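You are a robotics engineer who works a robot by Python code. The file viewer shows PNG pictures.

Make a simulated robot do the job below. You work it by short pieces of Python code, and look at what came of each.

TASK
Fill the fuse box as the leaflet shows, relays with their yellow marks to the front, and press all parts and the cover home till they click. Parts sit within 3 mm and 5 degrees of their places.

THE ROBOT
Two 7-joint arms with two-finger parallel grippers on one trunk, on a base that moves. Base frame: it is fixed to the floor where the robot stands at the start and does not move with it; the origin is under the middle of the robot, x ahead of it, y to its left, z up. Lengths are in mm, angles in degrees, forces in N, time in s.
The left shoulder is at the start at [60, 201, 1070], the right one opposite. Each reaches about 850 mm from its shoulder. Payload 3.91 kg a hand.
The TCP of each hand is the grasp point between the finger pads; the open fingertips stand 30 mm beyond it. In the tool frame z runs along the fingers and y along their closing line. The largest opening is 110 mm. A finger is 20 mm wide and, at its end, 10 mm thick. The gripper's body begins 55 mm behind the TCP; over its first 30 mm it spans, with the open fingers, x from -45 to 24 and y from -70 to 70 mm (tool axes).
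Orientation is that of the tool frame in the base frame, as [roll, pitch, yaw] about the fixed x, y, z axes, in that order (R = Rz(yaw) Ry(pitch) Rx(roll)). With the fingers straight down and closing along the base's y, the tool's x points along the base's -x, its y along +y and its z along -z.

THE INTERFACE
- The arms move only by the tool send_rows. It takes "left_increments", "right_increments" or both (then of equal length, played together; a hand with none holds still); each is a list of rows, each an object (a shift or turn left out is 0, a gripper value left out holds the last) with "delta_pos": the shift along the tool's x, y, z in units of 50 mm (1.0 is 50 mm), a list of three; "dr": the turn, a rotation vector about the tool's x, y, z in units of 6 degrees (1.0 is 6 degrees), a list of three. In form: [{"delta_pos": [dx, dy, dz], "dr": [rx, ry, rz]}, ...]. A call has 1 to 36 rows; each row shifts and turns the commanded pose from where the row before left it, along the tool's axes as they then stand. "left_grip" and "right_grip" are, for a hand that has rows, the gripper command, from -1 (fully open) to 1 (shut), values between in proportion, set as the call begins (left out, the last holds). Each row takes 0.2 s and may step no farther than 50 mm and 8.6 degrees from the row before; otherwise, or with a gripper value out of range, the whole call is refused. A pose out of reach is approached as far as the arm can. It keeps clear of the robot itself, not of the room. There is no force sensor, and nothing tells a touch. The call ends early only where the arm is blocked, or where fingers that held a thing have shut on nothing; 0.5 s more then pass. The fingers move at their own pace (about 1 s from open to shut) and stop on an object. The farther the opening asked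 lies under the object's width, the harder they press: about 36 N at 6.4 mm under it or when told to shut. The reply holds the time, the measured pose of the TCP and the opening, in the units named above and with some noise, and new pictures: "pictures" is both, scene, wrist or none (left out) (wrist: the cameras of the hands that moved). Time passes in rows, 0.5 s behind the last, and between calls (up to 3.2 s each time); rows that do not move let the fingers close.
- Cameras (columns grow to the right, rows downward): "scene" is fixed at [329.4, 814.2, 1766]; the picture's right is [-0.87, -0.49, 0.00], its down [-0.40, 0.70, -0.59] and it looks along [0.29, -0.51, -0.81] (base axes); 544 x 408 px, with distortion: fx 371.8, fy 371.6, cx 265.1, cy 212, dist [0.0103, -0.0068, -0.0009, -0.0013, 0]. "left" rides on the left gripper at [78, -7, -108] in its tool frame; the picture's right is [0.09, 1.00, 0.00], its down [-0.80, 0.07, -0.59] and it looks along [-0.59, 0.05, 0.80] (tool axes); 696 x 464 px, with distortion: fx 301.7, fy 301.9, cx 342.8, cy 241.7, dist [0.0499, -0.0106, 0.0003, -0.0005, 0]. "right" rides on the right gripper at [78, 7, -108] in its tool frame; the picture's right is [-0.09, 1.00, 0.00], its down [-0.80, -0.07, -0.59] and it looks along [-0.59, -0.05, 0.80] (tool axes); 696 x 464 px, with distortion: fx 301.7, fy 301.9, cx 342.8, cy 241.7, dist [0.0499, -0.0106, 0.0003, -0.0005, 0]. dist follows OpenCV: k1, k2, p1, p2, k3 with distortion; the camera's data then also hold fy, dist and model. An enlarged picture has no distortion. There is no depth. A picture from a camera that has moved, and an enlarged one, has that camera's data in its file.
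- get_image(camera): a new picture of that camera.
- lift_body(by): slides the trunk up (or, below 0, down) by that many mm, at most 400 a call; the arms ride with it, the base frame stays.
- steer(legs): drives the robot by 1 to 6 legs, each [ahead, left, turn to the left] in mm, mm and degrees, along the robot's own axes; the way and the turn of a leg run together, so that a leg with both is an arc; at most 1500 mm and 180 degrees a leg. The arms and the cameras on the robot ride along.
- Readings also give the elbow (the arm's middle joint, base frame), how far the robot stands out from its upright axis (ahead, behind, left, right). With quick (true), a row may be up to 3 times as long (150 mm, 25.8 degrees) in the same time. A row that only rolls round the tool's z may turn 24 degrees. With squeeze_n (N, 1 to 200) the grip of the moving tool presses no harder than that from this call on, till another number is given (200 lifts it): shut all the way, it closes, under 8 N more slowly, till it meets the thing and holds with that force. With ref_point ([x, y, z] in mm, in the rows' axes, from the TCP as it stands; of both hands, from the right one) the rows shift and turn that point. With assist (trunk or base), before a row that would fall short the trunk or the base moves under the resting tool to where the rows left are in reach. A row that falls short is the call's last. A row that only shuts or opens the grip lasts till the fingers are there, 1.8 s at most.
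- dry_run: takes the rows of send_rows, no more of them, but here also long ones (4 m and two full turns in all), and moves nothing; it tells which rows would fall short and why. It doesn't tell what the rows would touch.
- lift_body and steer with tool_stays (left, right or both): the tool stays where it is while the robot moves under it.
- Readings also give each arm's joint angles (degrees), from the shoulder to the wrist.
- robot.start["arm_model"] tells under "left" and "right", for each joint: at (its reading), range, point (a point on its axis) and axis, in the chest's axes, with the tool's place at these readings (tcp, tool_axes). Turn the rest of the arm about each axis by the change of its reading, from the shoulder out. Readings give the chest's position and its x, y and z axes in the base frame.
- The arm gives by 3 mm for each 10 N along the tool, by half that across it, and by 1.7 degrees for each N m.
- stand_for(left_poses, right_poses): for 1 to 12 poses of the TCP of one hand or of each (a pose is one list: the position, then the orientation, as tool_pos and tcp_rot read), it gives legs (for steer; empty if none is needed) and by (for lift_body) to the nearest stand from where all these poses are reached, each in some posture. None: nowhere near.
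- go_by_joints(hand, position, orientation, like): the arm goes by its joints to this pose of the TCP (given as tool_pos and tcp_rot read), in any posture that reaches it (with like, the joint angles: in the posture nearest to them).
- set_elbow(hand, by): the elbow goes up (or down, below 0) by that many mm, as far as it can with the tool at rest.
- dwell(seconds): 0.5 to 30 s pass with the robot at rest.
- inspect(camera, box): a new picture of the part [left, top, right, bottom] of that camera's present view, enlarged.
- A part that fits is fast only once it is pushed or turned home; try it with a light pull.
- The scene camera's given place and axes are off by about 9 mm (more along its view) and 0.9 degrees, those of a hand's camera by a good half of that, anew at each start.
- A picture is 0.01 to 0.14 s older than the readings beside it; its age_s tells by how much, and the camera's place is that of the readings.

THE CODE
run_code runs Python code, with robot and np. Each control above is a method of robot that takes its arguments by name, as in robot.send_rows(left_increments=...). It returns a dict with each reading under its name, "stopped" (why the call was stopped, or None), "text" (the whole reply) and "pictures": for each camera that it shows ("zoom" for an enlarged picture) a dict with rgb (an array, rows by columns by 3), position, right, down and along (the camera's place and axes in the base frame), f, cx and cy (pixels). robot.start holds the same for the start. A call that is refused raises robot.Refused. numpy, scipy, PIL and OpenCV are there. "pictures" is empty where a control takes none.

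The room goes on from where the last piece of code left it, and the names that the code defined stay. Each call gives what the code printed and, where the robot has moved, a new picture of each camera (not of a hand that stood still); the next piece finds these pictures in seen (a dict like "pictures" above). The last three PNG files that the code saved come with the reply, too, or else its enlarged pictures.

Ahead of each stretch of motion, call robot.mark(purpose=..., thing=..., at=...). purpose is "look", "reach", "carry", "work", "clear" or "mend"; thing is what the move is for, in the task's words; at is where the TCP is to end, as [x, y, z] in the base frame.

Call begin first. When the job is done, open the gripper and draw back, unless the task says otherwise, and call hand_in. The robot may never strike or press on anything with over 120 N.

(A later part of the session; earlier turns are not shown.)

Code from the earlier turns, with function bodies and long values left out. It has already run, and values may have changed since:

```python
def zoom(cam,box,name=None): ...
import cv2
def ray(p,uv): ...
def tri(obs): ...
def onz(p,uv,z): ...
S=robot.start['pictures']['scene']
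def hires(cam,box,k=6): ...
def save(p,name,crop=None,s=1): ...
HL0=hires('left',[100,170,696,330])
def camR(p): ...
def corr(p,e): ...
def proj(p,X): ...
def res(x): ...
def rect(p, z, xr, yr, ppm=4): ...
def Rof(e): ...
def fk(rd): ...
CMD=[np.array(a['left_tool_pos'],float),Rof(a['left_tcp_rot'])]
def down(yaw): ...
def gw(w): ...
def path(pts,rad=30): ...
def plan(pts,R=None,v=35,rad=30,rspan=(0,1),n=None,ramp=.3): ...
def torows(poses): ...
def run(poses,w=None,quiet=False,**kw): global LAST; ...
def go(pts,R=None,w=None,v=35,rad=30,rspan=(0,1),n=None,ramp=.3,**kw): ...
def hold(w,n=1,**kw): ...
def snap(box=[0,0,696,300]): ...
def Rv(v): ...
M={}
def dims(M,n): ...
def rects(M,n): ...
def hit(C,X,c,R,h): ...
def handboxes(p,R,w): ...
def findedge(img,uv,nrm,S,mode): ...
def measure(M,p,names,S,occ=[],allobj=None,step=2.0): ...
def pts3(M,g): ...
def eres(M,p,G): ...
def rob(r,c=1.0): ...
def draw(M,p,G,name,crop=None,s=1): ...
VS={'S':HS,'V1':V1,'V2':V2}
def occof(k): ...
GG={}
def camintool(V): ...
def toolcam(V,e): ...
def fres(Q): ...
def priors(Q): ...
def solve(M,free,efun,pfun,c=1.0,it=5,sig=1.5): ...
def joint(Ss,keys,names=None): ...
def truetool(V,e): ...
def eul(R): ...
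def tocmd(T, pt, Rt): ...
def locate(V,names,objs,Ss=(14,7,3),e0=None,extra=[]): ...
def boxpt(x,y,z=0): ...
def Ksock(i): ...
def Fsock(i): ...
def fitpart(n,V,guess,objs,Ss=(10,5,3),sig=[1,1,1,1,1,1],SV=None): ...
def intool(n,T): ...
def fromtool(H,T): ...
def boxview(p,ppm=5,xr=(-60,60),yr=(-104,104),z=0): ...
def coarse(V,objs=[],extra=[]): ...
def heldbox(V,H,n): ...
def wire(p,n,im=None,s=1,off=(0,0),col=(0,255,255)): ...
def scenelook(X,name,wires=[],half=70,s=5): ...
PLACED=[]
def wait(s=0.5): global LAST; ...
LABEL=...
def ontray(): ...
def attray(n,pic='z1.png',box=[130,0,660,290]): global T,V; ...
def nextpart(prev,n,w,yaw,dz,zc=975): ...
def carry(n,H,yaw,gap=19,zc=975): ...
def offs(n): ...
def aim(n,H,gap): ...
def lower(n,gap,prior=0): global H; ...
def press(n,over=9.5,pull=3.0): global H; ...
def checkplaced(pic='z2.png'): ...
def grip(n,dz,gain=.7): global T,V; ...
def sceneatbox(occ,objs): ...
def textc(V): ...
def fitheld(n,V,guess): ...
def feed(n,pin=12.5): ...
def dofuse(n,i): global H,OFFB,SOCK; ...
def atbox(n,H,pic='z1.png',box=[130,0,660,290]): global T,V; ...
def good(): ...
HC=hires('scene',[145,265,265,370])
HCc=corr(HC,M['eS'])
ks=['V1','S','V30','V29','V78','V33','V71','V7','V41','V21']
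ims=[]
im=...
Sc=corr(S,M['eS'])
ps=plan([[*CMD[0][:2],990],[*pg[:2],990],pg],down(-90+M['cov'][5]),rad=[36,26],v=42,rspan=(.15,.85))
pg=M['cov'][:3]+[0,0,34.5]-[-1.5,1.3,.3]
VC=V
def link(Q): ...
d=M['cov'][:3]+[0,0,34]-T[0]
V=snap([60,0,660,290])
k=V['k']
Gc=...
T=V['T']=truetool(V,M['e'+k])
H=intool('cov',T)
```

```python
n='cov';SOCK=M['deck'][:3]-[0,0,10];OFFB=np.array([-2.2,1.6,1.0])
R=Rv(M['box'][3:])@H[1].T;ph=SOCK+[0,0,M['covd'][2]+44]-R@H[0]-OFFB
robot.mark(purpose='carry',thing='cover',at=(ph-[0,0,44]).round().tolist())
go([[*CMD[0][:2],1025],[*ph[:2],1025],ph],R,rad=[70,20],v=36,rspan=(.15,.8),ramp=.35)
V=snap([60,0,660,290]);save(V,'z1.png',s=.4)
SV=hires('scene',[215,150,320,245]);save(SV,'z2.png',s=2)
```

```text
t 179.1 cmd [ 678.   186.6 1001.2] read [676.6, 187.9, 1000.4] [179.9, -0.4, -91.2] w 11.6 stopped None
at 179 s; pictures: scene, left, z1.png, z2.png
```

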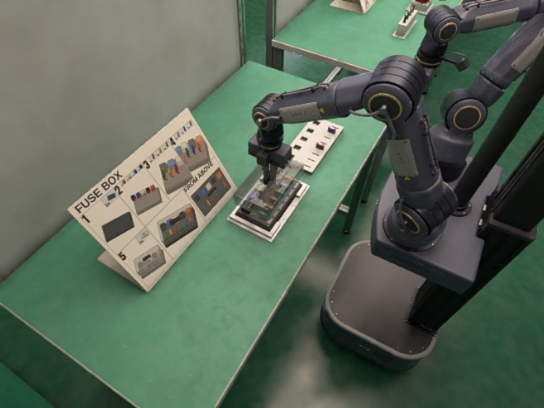

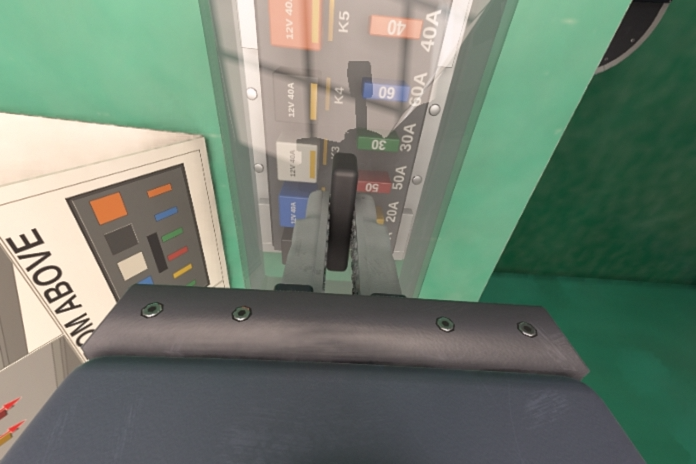

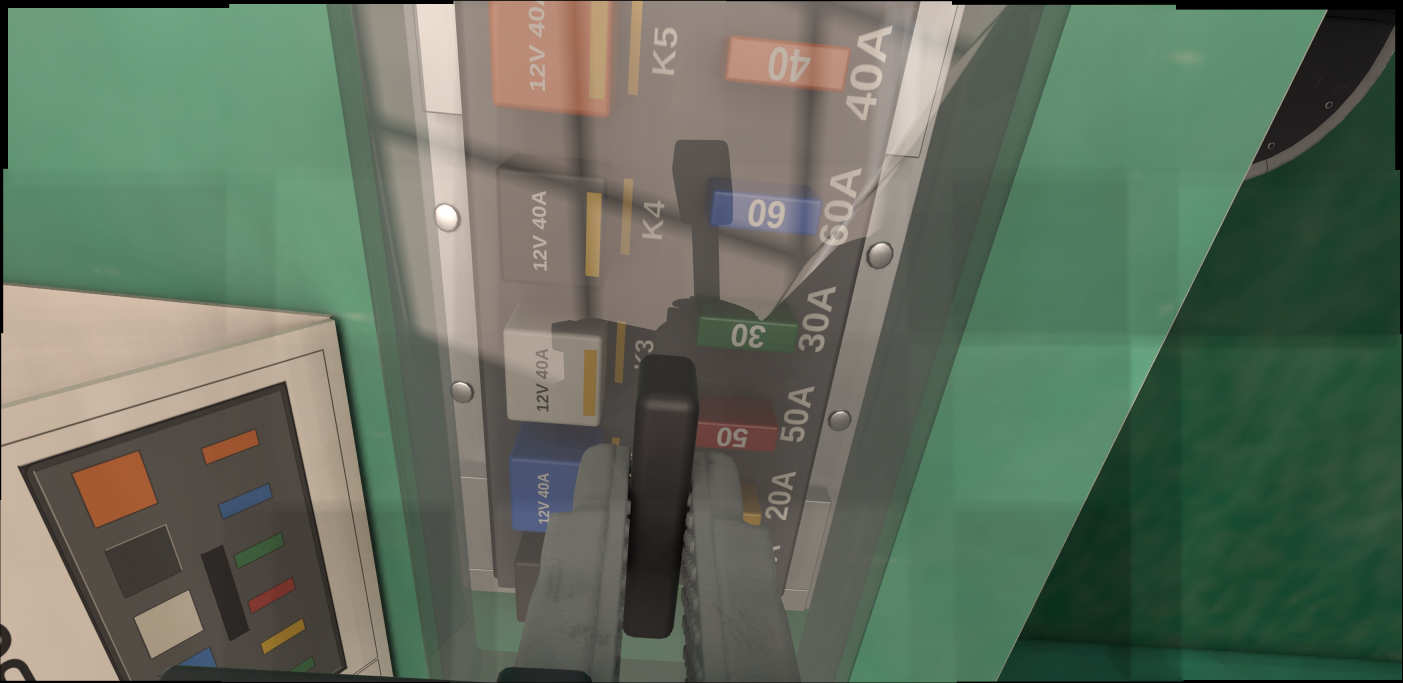

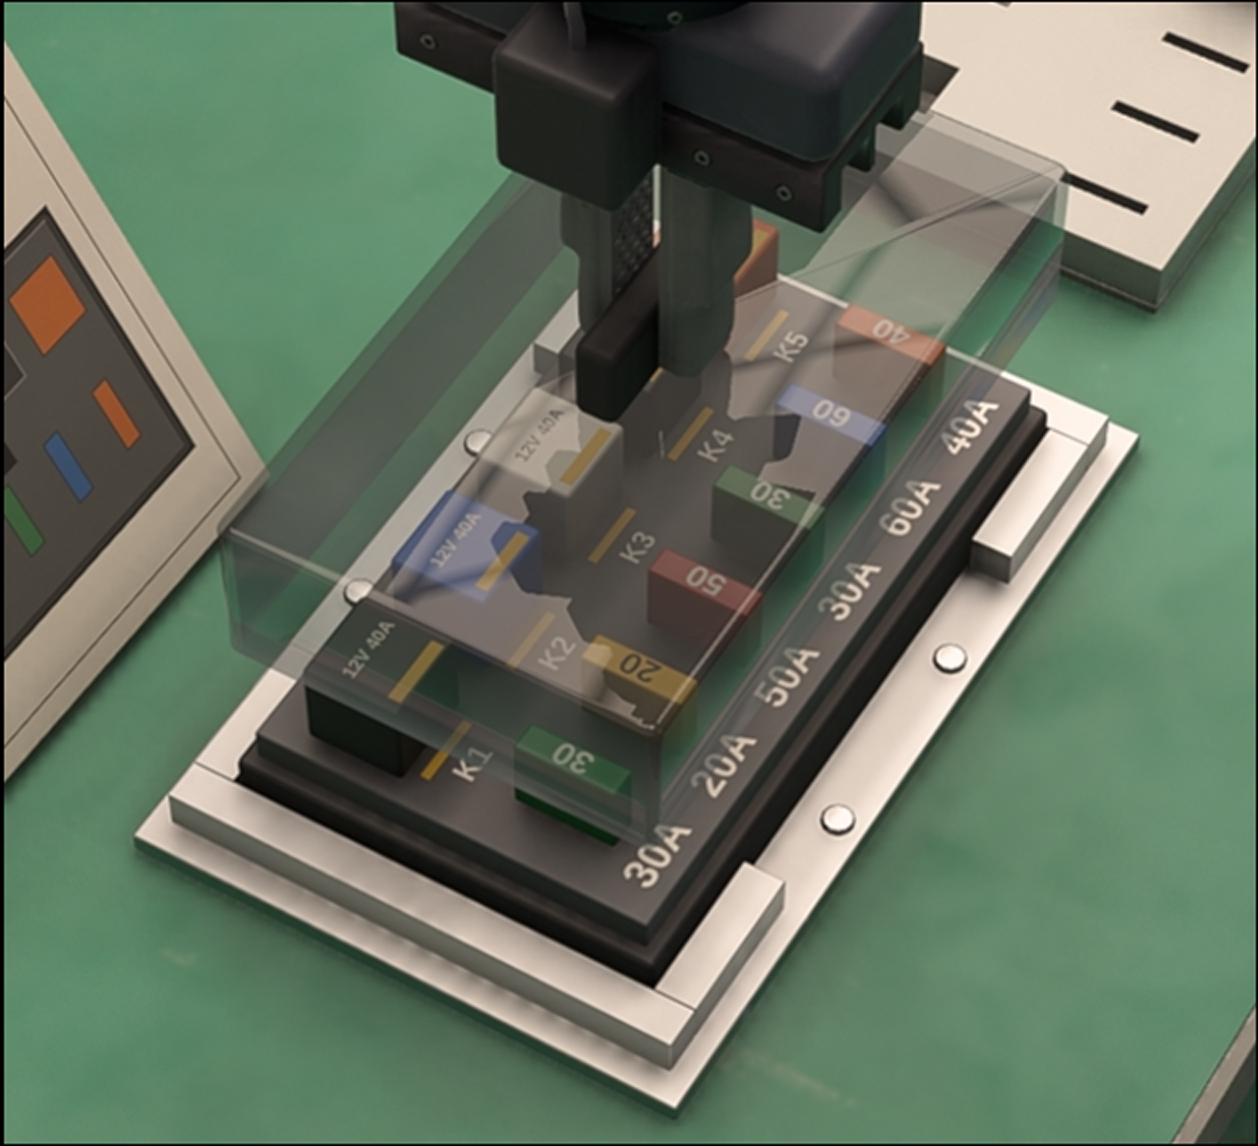

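```python
def atcover(H,new=True):
    global V,T
    if new: V=snap([60,0,660,290])
    Hh=(H[0]+H[1][:,2]*24,H[1]);ex=heldbox(V,Hh,'han')
    T=locate(V,PLACED,PLACED,Ss=(25,14,8),extra=ex)
    T=locate(V,['box']+PLACED,PLACED,Ss=(8,4,3),e0=M['e'+V['k']],extra=ex);k=V['k'];p=corr(V,M['e'+k])
    g=fromtool(H,T);M['cov']=g.copy();M.update(link(M));occ=handboxes(*T,V['rd']['left_width']);ps=sceneatbox(occ,PLACED+['han'])
    print('  by grip',offs('cov').round(2),(M['cov']-M['deck'])[3:].round(2),'scene shift',(ps['position']-HCc['position']).round(2))
    for S_ in(8,4,3):
        G=measure(M,p,['cov','han'],S_,occ,allobj=[],step=1);G2=measure(M,ps,['cov','han'],3,occ,allobj=[],step=1)
        sd=solve(M,{'cov':None},lambda Q:np.r_[eres(link(Q),p,G),eres(link(Q),ps,G2)],lambda Q:(Q['cov']-g)/[.5,.5,.5,.5,.3,.3],c=.7,it=2);M.update(link(M))
    H2=intool('cov',T);print('  fit',np.median(abs(eres(M,p,G))).round(2),np.median(abs(eres(M,ps,G2))).round(2),'in tool',H2[0].round(2),eul(H2[1]),'OFF',offs('cov').round(2),(M['cov']-M['deck'])[3:].round(2))
    draw(M,p,GG[k]+G,'z1.png',(700,0,2800,1700),.55);draw(M,ps,G2,'z2.png',s=2)
    return H2
H=atcover(H,False)
```

```text
V83 n 318 med 0.9 e-mount [-0.88  0.26 -0.71 -0.02  0.09 -0.17] 
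  true [ 676.24  187.76 1002.36] [179.89  -0.43 -91.09] true-cmd [-1.72  1.16  1.21] [-0.1   0.14 -0.05]
V84 n 386 med 0.54 e-mount [-0.87 -0.09 -0.79 -0.1   0.11 -0.25] 
  true [ 676.17  187.59 1002.33] [179.91  -0.35 -91.01] true-cmd [-1.79  1.    1.18] [-0.02  0.12  0.03]
  by grip [ 0.24 -0.63 44.18] [-0.02  0.12  0.02] scene shift [ 0.24 -0.14 -0.  ]
  fit 0.24 0.33 in tool [-0.33  0.01 34.39] [-179.68   -0.01  -89.86] OFF [ 0.25 -0.61 44.16] [-0.03  0.1   0.09]
at 179 s; pictures: z1.png, z2.png
```

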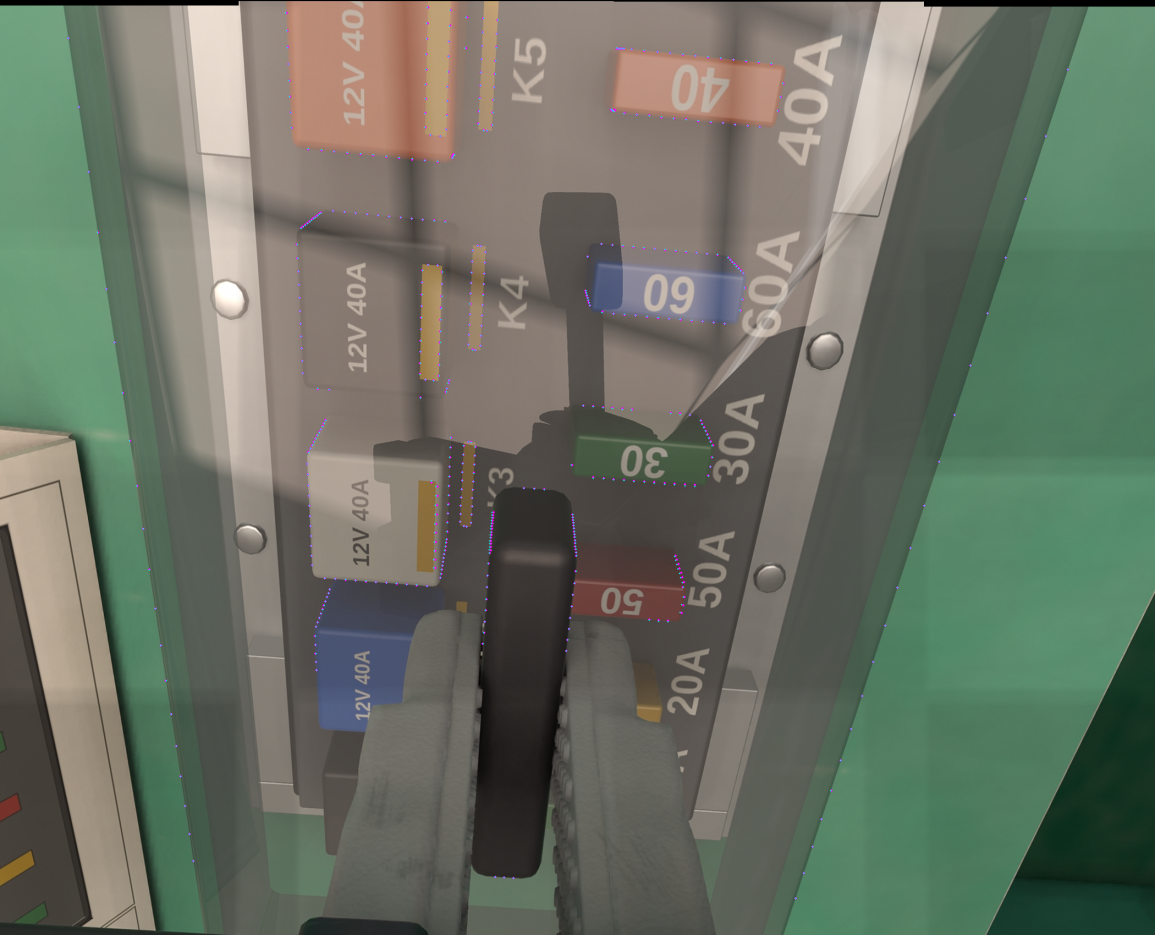

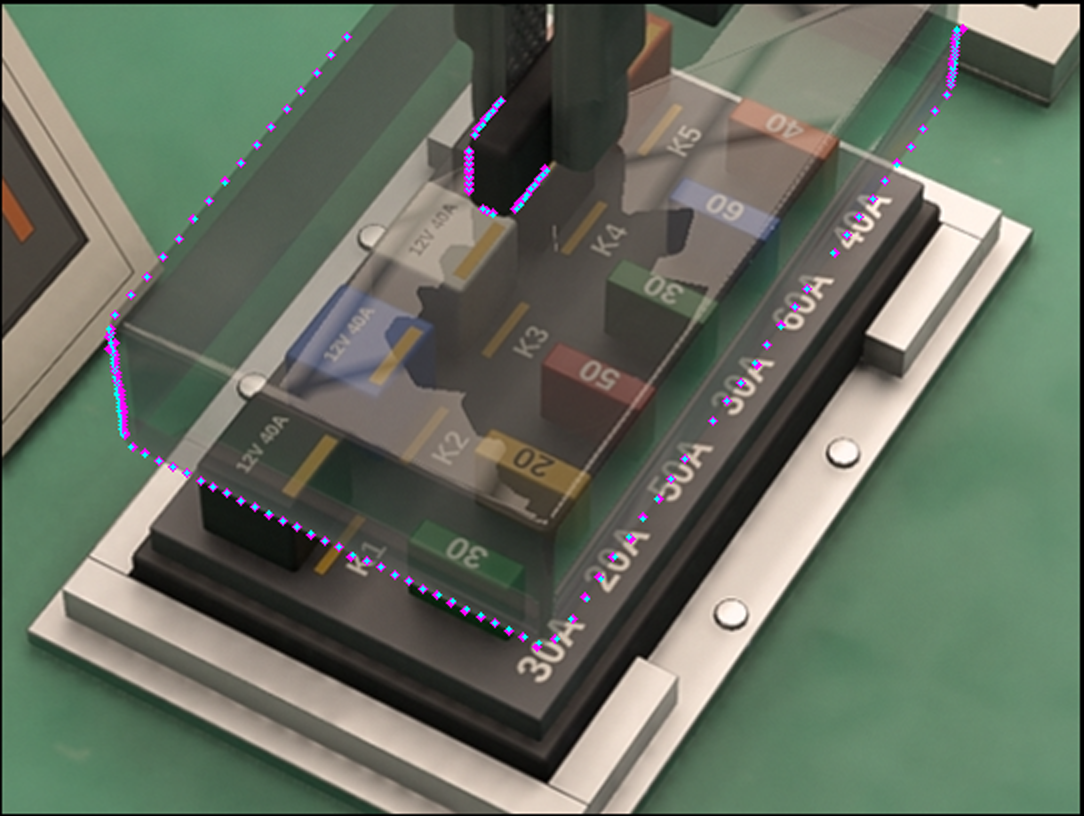

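```python
o=offs('cov');p=CMD[0]-o+[0,0,13.5]
go([p+[0,0,20],p],v=9,rad=5);H=atcover(H)
o=offs('cov')
if np.linalg.norm(o[:2])<1.5:
    p=CMD[0]-o+[0,0,5];go([p+[0,0,(o[2]-5)*.8],p],v=2.5,rad=1);H=atcover(H)
```

```text
t 180.4 cmd [677.7 187.2 970.5] read [675.6, 188.4, 971.1] [179.9, -0.4, -91.2] w 11.6 stopped None
V85 n 299 med 0.93 e-mount [-0.82 -0.37 -0.05 -0.03  0.07 -0.17] 
  true [676.03 189.18 972.62] [179.78  -0.46 -91.04] true-cmd [-1.68  1.97  2.13] [-0.13  0.25 -0.01]
V86 n 356 med 0.61 e-mount [-0.72 -0.69 -0.13 -0.12  0.07 -0.24] 
  true [675.94 189.06 972.64] [179.82  -0.36 -90.99] true-cmd [-1.76  1.86  2.15] [-0.03  0.21  0.05]
  by grip [-0.1   0.83 14.47] [-0.04  0.19  0.11] scene shift [ 0.18 -0.13 -0.  ]
  fit 0.2 0.29 in tool [-0.34  0.   34.41] [-179.68   -0.04  -89.88] OFF [-0.12  0.83 14.45] [-0.04  0.22  0.13]
t 181.7 cmd [677.8 186.4 961. ] read [676.9, 187.1, 961.5] [179.9, -0.4, -91.2] w 11.6 stopped None
V87 n 287 med 0.89 e-mount [-0.62  0.51 -0.44 -0.04  0.09 -0.17] 
  true [676.21 188.38 962.53] [179.97  -0.39 -91.03] true-cmd [-1.62  2.01  1.49] [-0.06  0.06  0.01]
V88 n 340 med 0.6 e-mount [-0.6   0.26 -0.56 -0.13  0.1  -0.21] 
  true [676.16 188.28 962.61] [179.97  -0.3  -90.98] true-cmd [-1.67  1.91  1.57] [0.03 0.06 0.05]
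  by grip [0.31 0.14 4.42] [0.02 0.07 0.13] scene shift [ 0.18 -0.13 -0.  ]
  fit 0.2 0.34 in tool [-0.35  0.   34.43] [-179.7    -0.04  -89.9 ] OFF [0.31 0.14 4.4 ] [0.   0.07 0.15]
at 182 s; pictures: scene, left, z1.png, z2.png
```

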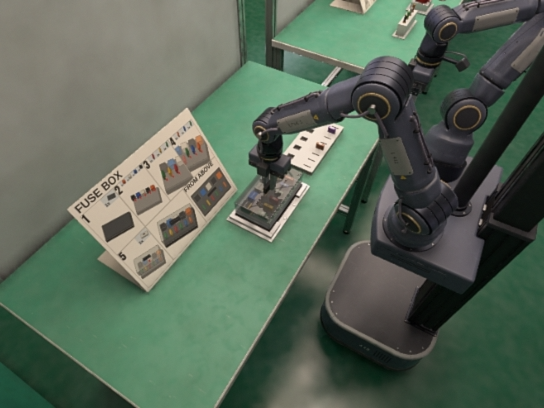

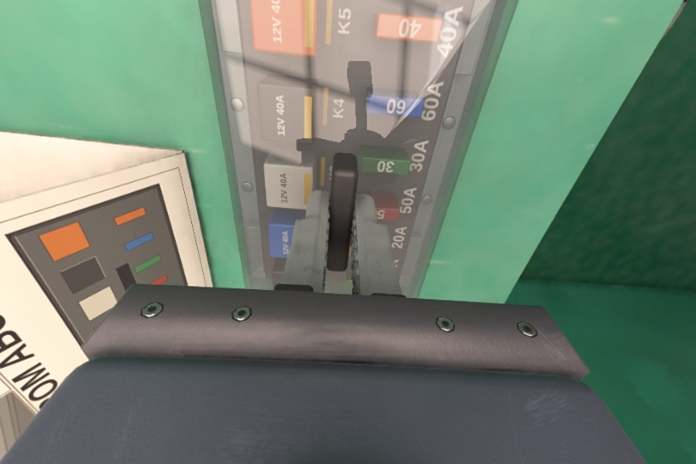

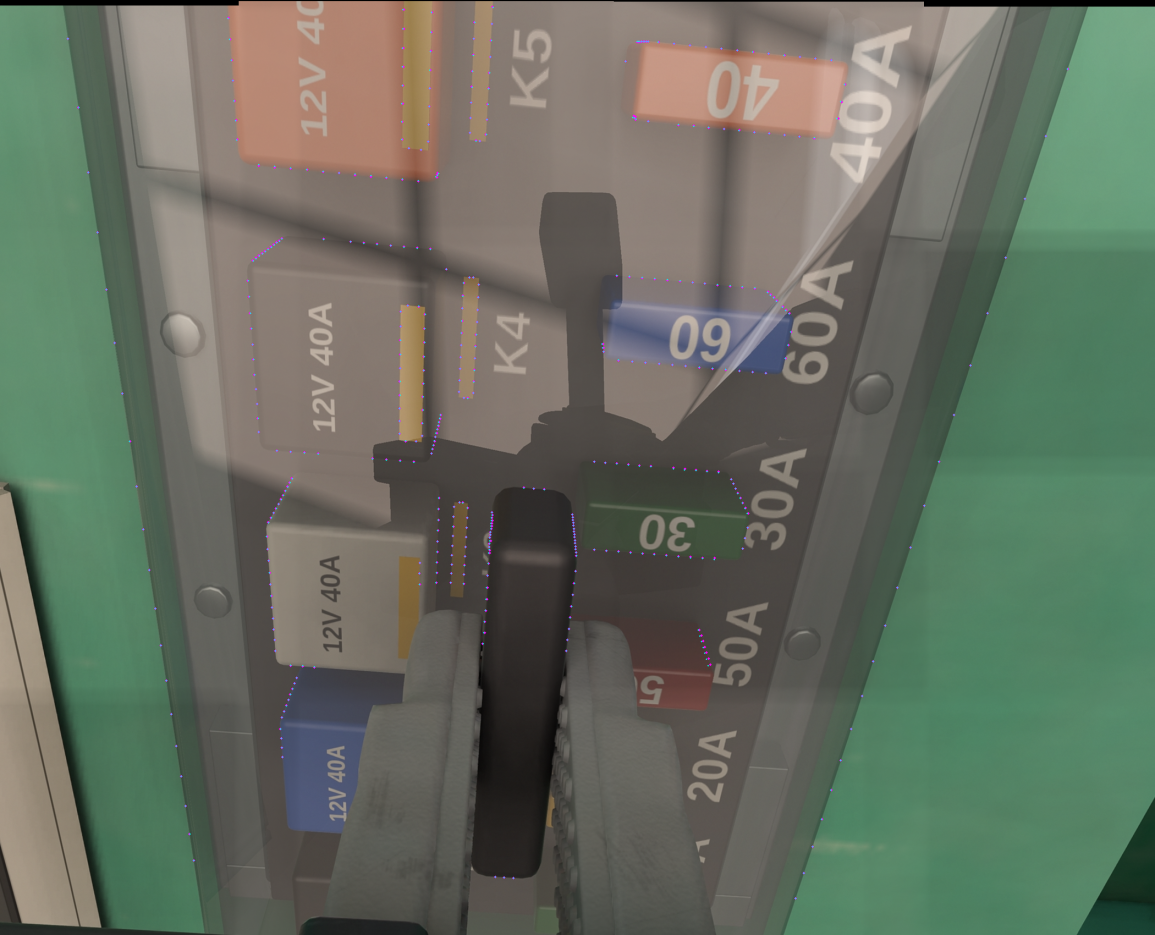

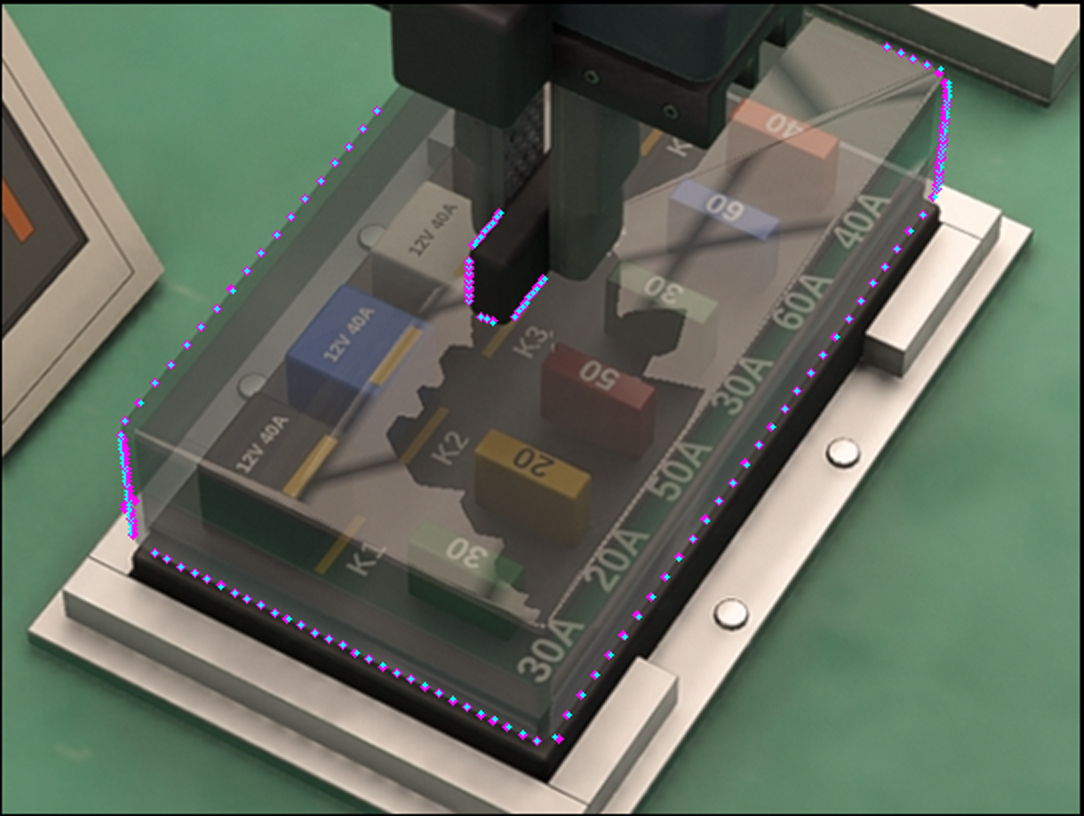

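```python
o=offs('cov');seat=CMD[0]-o*[.5,.5,1]
robot.mark(purpose='work',thing='cover',at=(T[0]-o).round().tolist())
go([seat-[0,0,12]],v=4);H=atcover(H)
```

```text
t 183.1 cmd [677.7 186.3 944.6] read [675.9, 188.2, 956.0] [-179.8, -0.3, -91.3] w 11.6 stopped None
V89 n 278 med 0.96 e-mount [-0.91  0.99 -0.01 -0.06  0.08 -0.18] 
  true [675.85 188.24 957.01] [-179.96   -0.29  -91.06] true-cmd [-1.82  1.94 12.36] [ 0.04 -0.01 -0.03]
V90 n 331 med 0.65 e-mount [-0.83  0.77 -0.12 -0.15  0.07 -0.23] 
  true [675.79 188.15 957.09] [-179.94   -0.2   -91.03] true-cmd [-1.89  1.85 12.45] [ 0.12 -0.04  0.01]
  by grip [ 0.07  0.15 -1.12] [ 0.1  -0.02  0.11] scene shift [ 0.2  -0.16 -0.  ]
  fit 0.23 0.29 in tool [-0.36  0.05 34.42] [-179.68   -0.13  -89.94] OFF [-0.05  0.17 -1.11] [0.12 0.06 0.15]
at 183 s; pictures: scene, left, z1.png, z2.png
```

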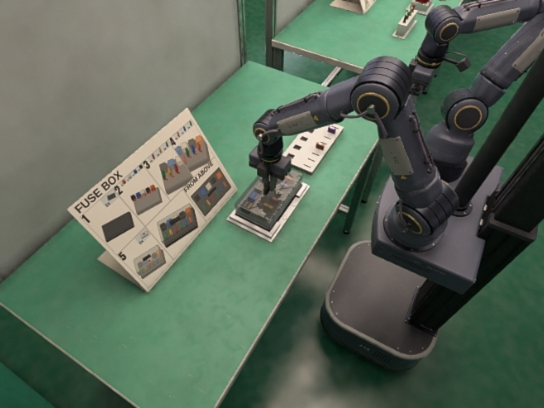

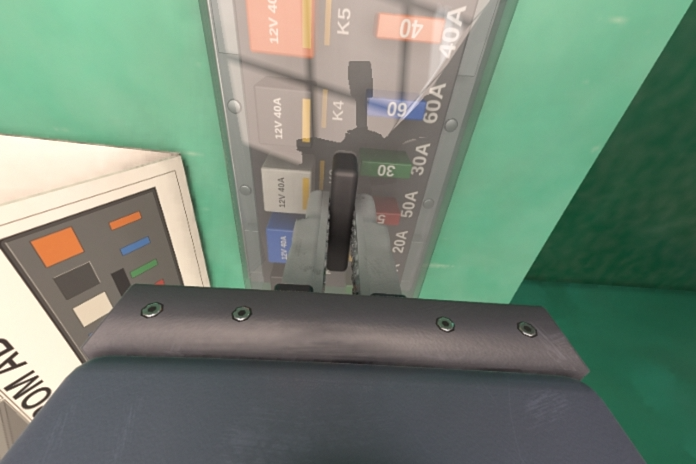

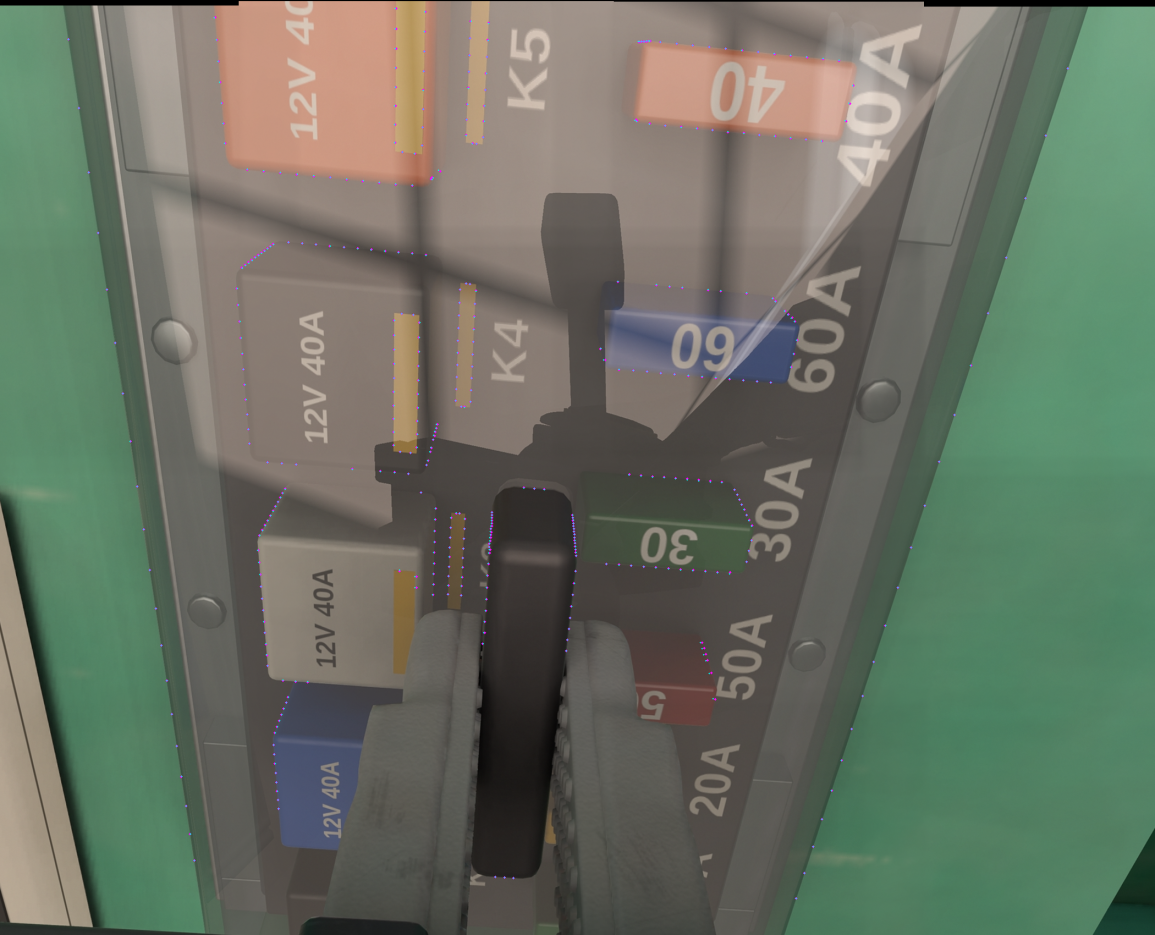

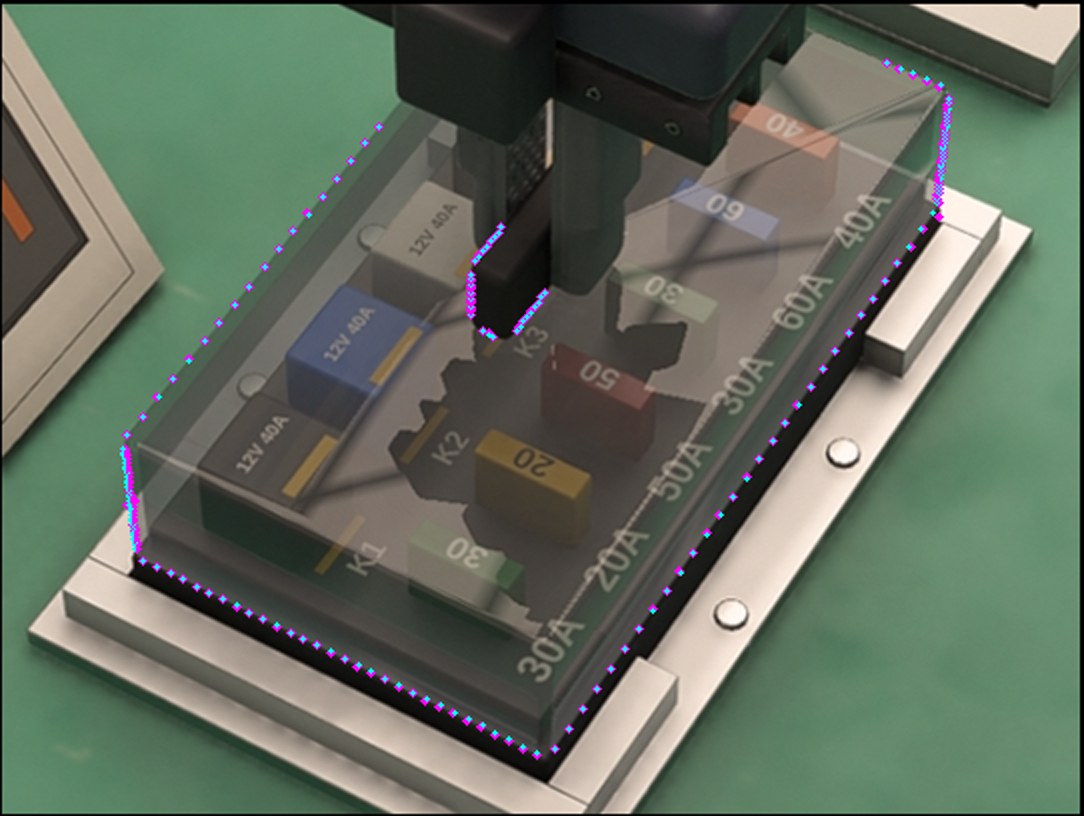

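```python
zp=T[0][2]
go([[*CMD[0][:2],zp-1.6+3.3]],v=5);H=atcover(H)
```

```text
t 184.1 cmd [677.7 186.3 958.8] read [675.9, 188.2, 956.0] [-179.9, -0.3, -91.3] w 11.6 stopped None
V91 n 284 med 0.95 e-mount [-0.91  1.02 -0.02 -0.07  0.06 -0.16] 
  true [675.86 188.24 957.02] [179.98  -0.3  -91.08] true-cmd [-1.81  1.94 -1.77] [ 0.03  0.05 -0.04]
V92 n 330 med 0.68 e-mount [-0.79  0.8  -0.14 -0.15  0.05 -0.22] 
  true [675.79 188.15 957.11] [-179.98   -0.21  -91.04] true-cmd [-1.88  1.85 -1.68] [ 0.12  0.01 -0.01]
  by grip [-0.1   0.16 -1.09] [0.11 0.11 0.14] scene shift [ 0.21 -0.08 -0.  ]
  fit 0.25 0.34 in tool [-0.37  0.02 34.41] [-179.68   -0.09  -89.96] OFF [-0.05  0.18 -1.09] [0.11 0.07 0.16]
at 184 s; pictures: scene, z1.png, z2.png
```

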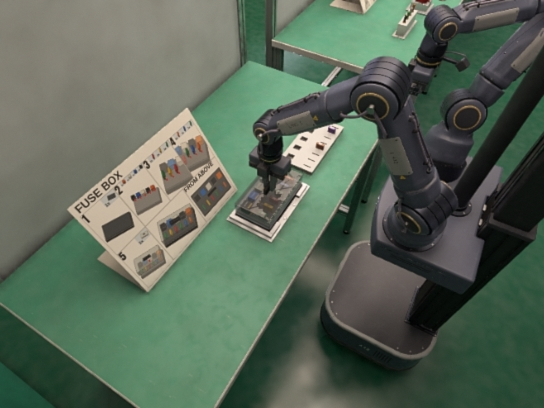

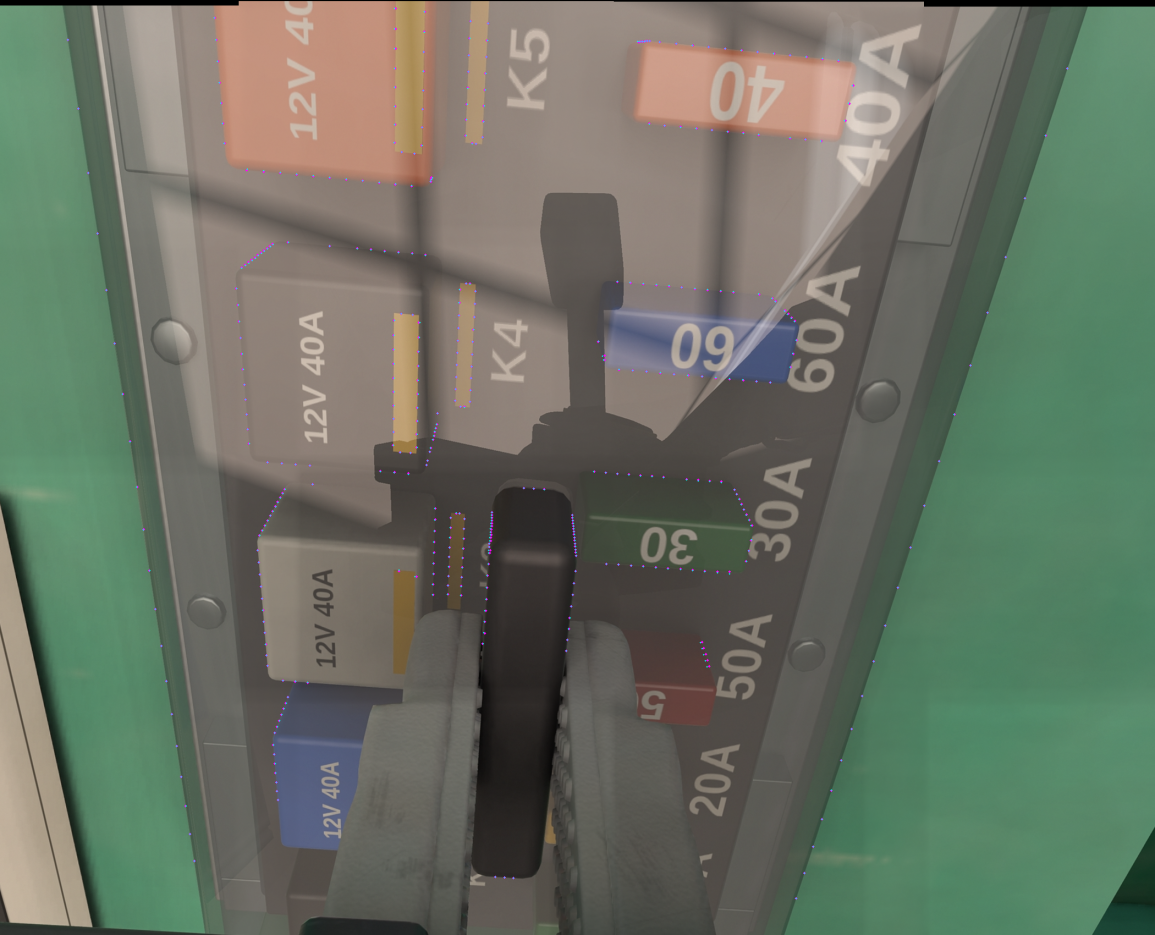

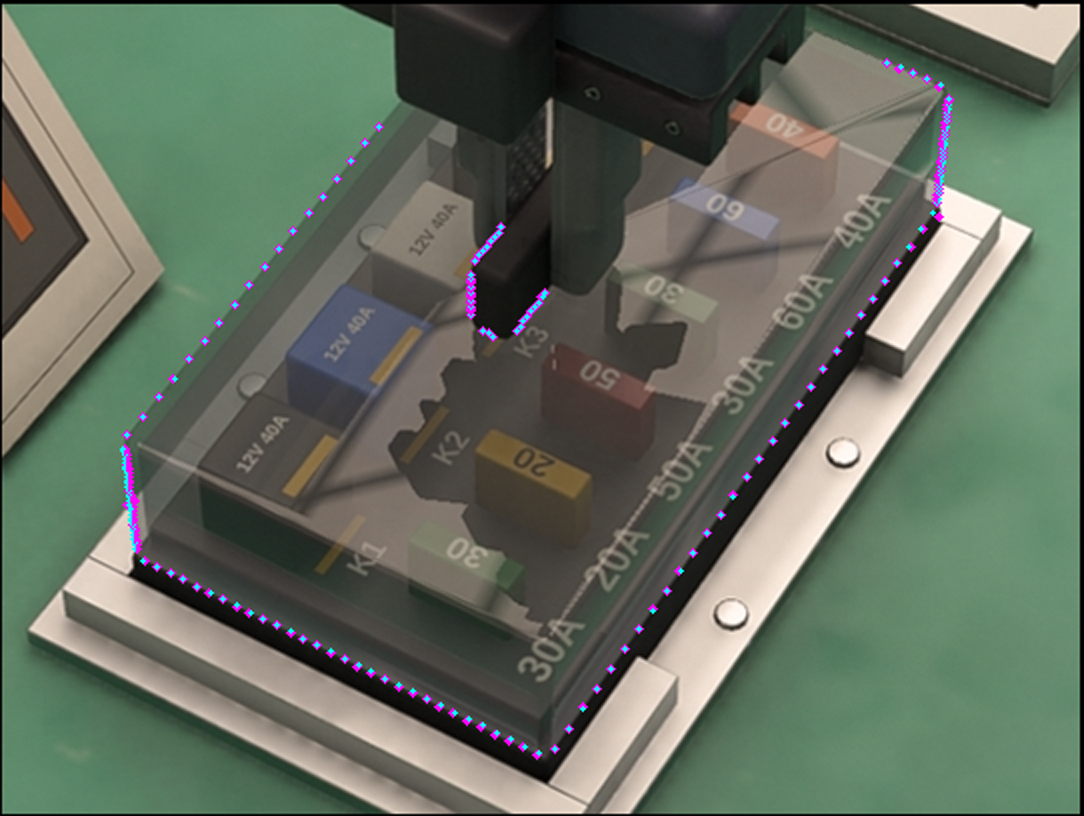

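```python
end=np.array([590,150,1100.])
robot.mark(purpose='clear',thing='cover',at=end.tolist())
hold(40)
go([[*CMD[0][:2],1050],end],w=110,rad=50,v=36)
SV=hires('scene',[215,105,355,250]);save(SV,'z2.png',s=1.4)
ps=sceneatbox([],PLACED+['han']);g=M['cov'].copy()
for S_ in(3,3):
    G2=measure(M,ps,['cov','han'],3,[],allobj=[],step=1)
    solve(M,{'cov':None},lambda Q:eres(link(Q),ps,G2),lambda Q:(Q['cov']-g)/[.3,.3,2,1,1,1],c=.7,it=2);M.update(link(M))
print('cover',offs('cov').round(2),(M['cov']-M['deck'])[3:].round(2))
V=snap([60,0,660,290]);save(V,'z1.png',s=.4)
```

```text
t 185.1 cmd [677.7 186.3 958.8] read [676.3, 188.3, 957.9] [-179.9, -0.3, -91.2] w 40.4 stopped None
t 187.3 cmd [ 590.  150. 1100.] read [588.9, 151.6, 1099.9] [179.9, -0.3, -91.3] w 110.1 stopped None
cover [ 0.03  0.26 -1.17] [0.24 0.09 0.27]
at 187 s; pictures: scene, left, z2.png, z1.png
```

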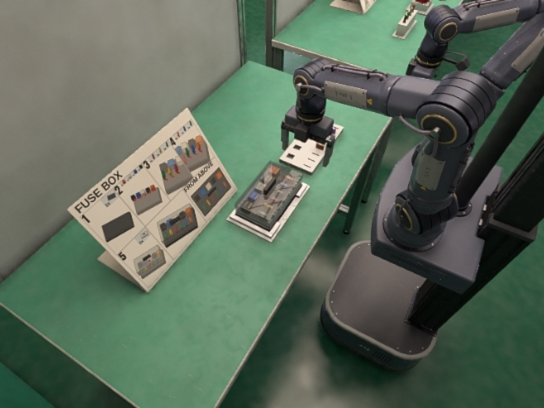

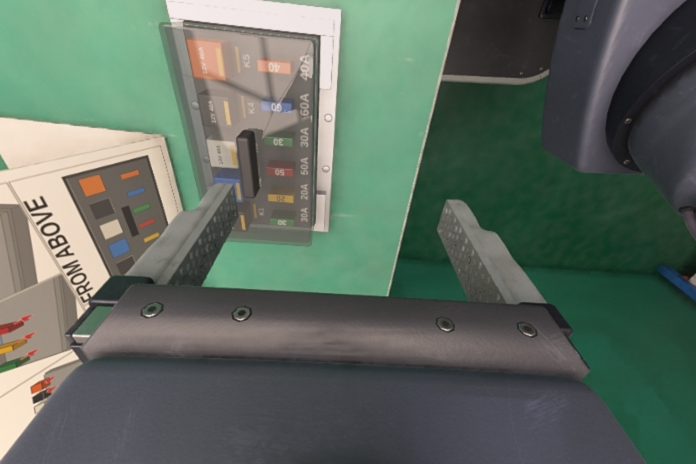

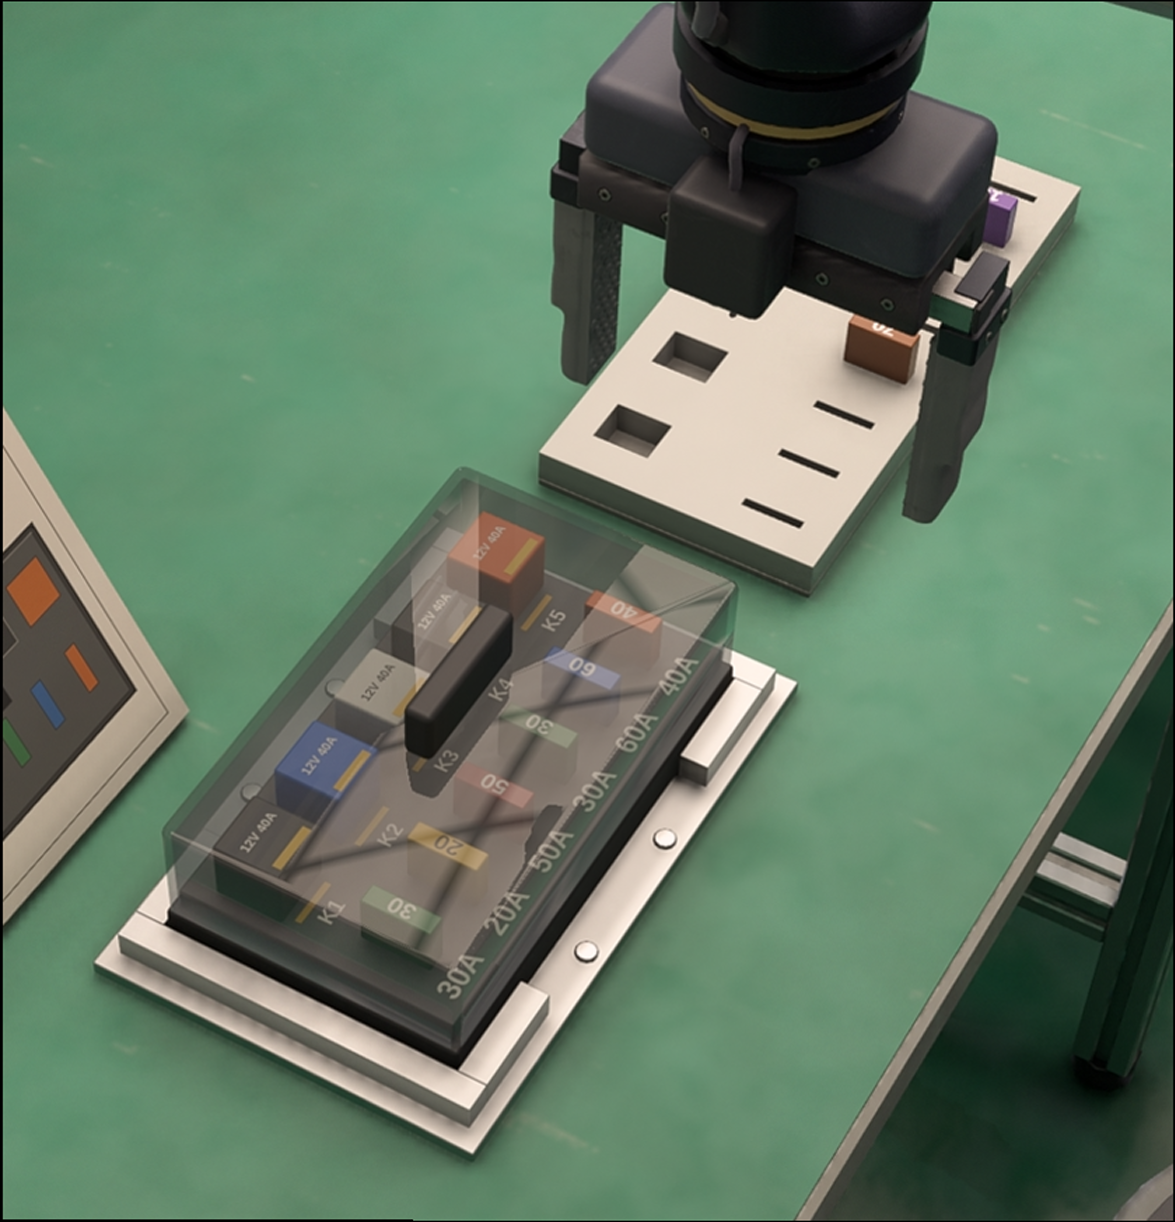

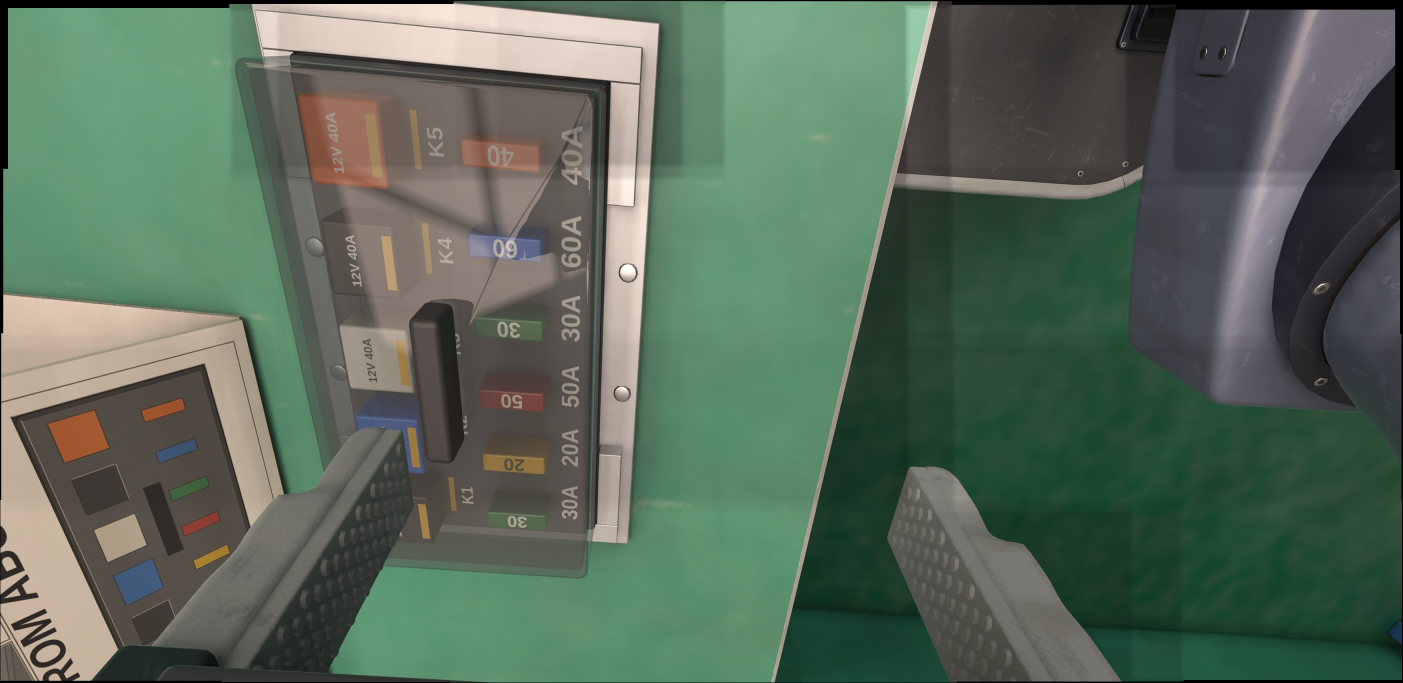

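Request:
hand_in()

```text
Handed in.
```

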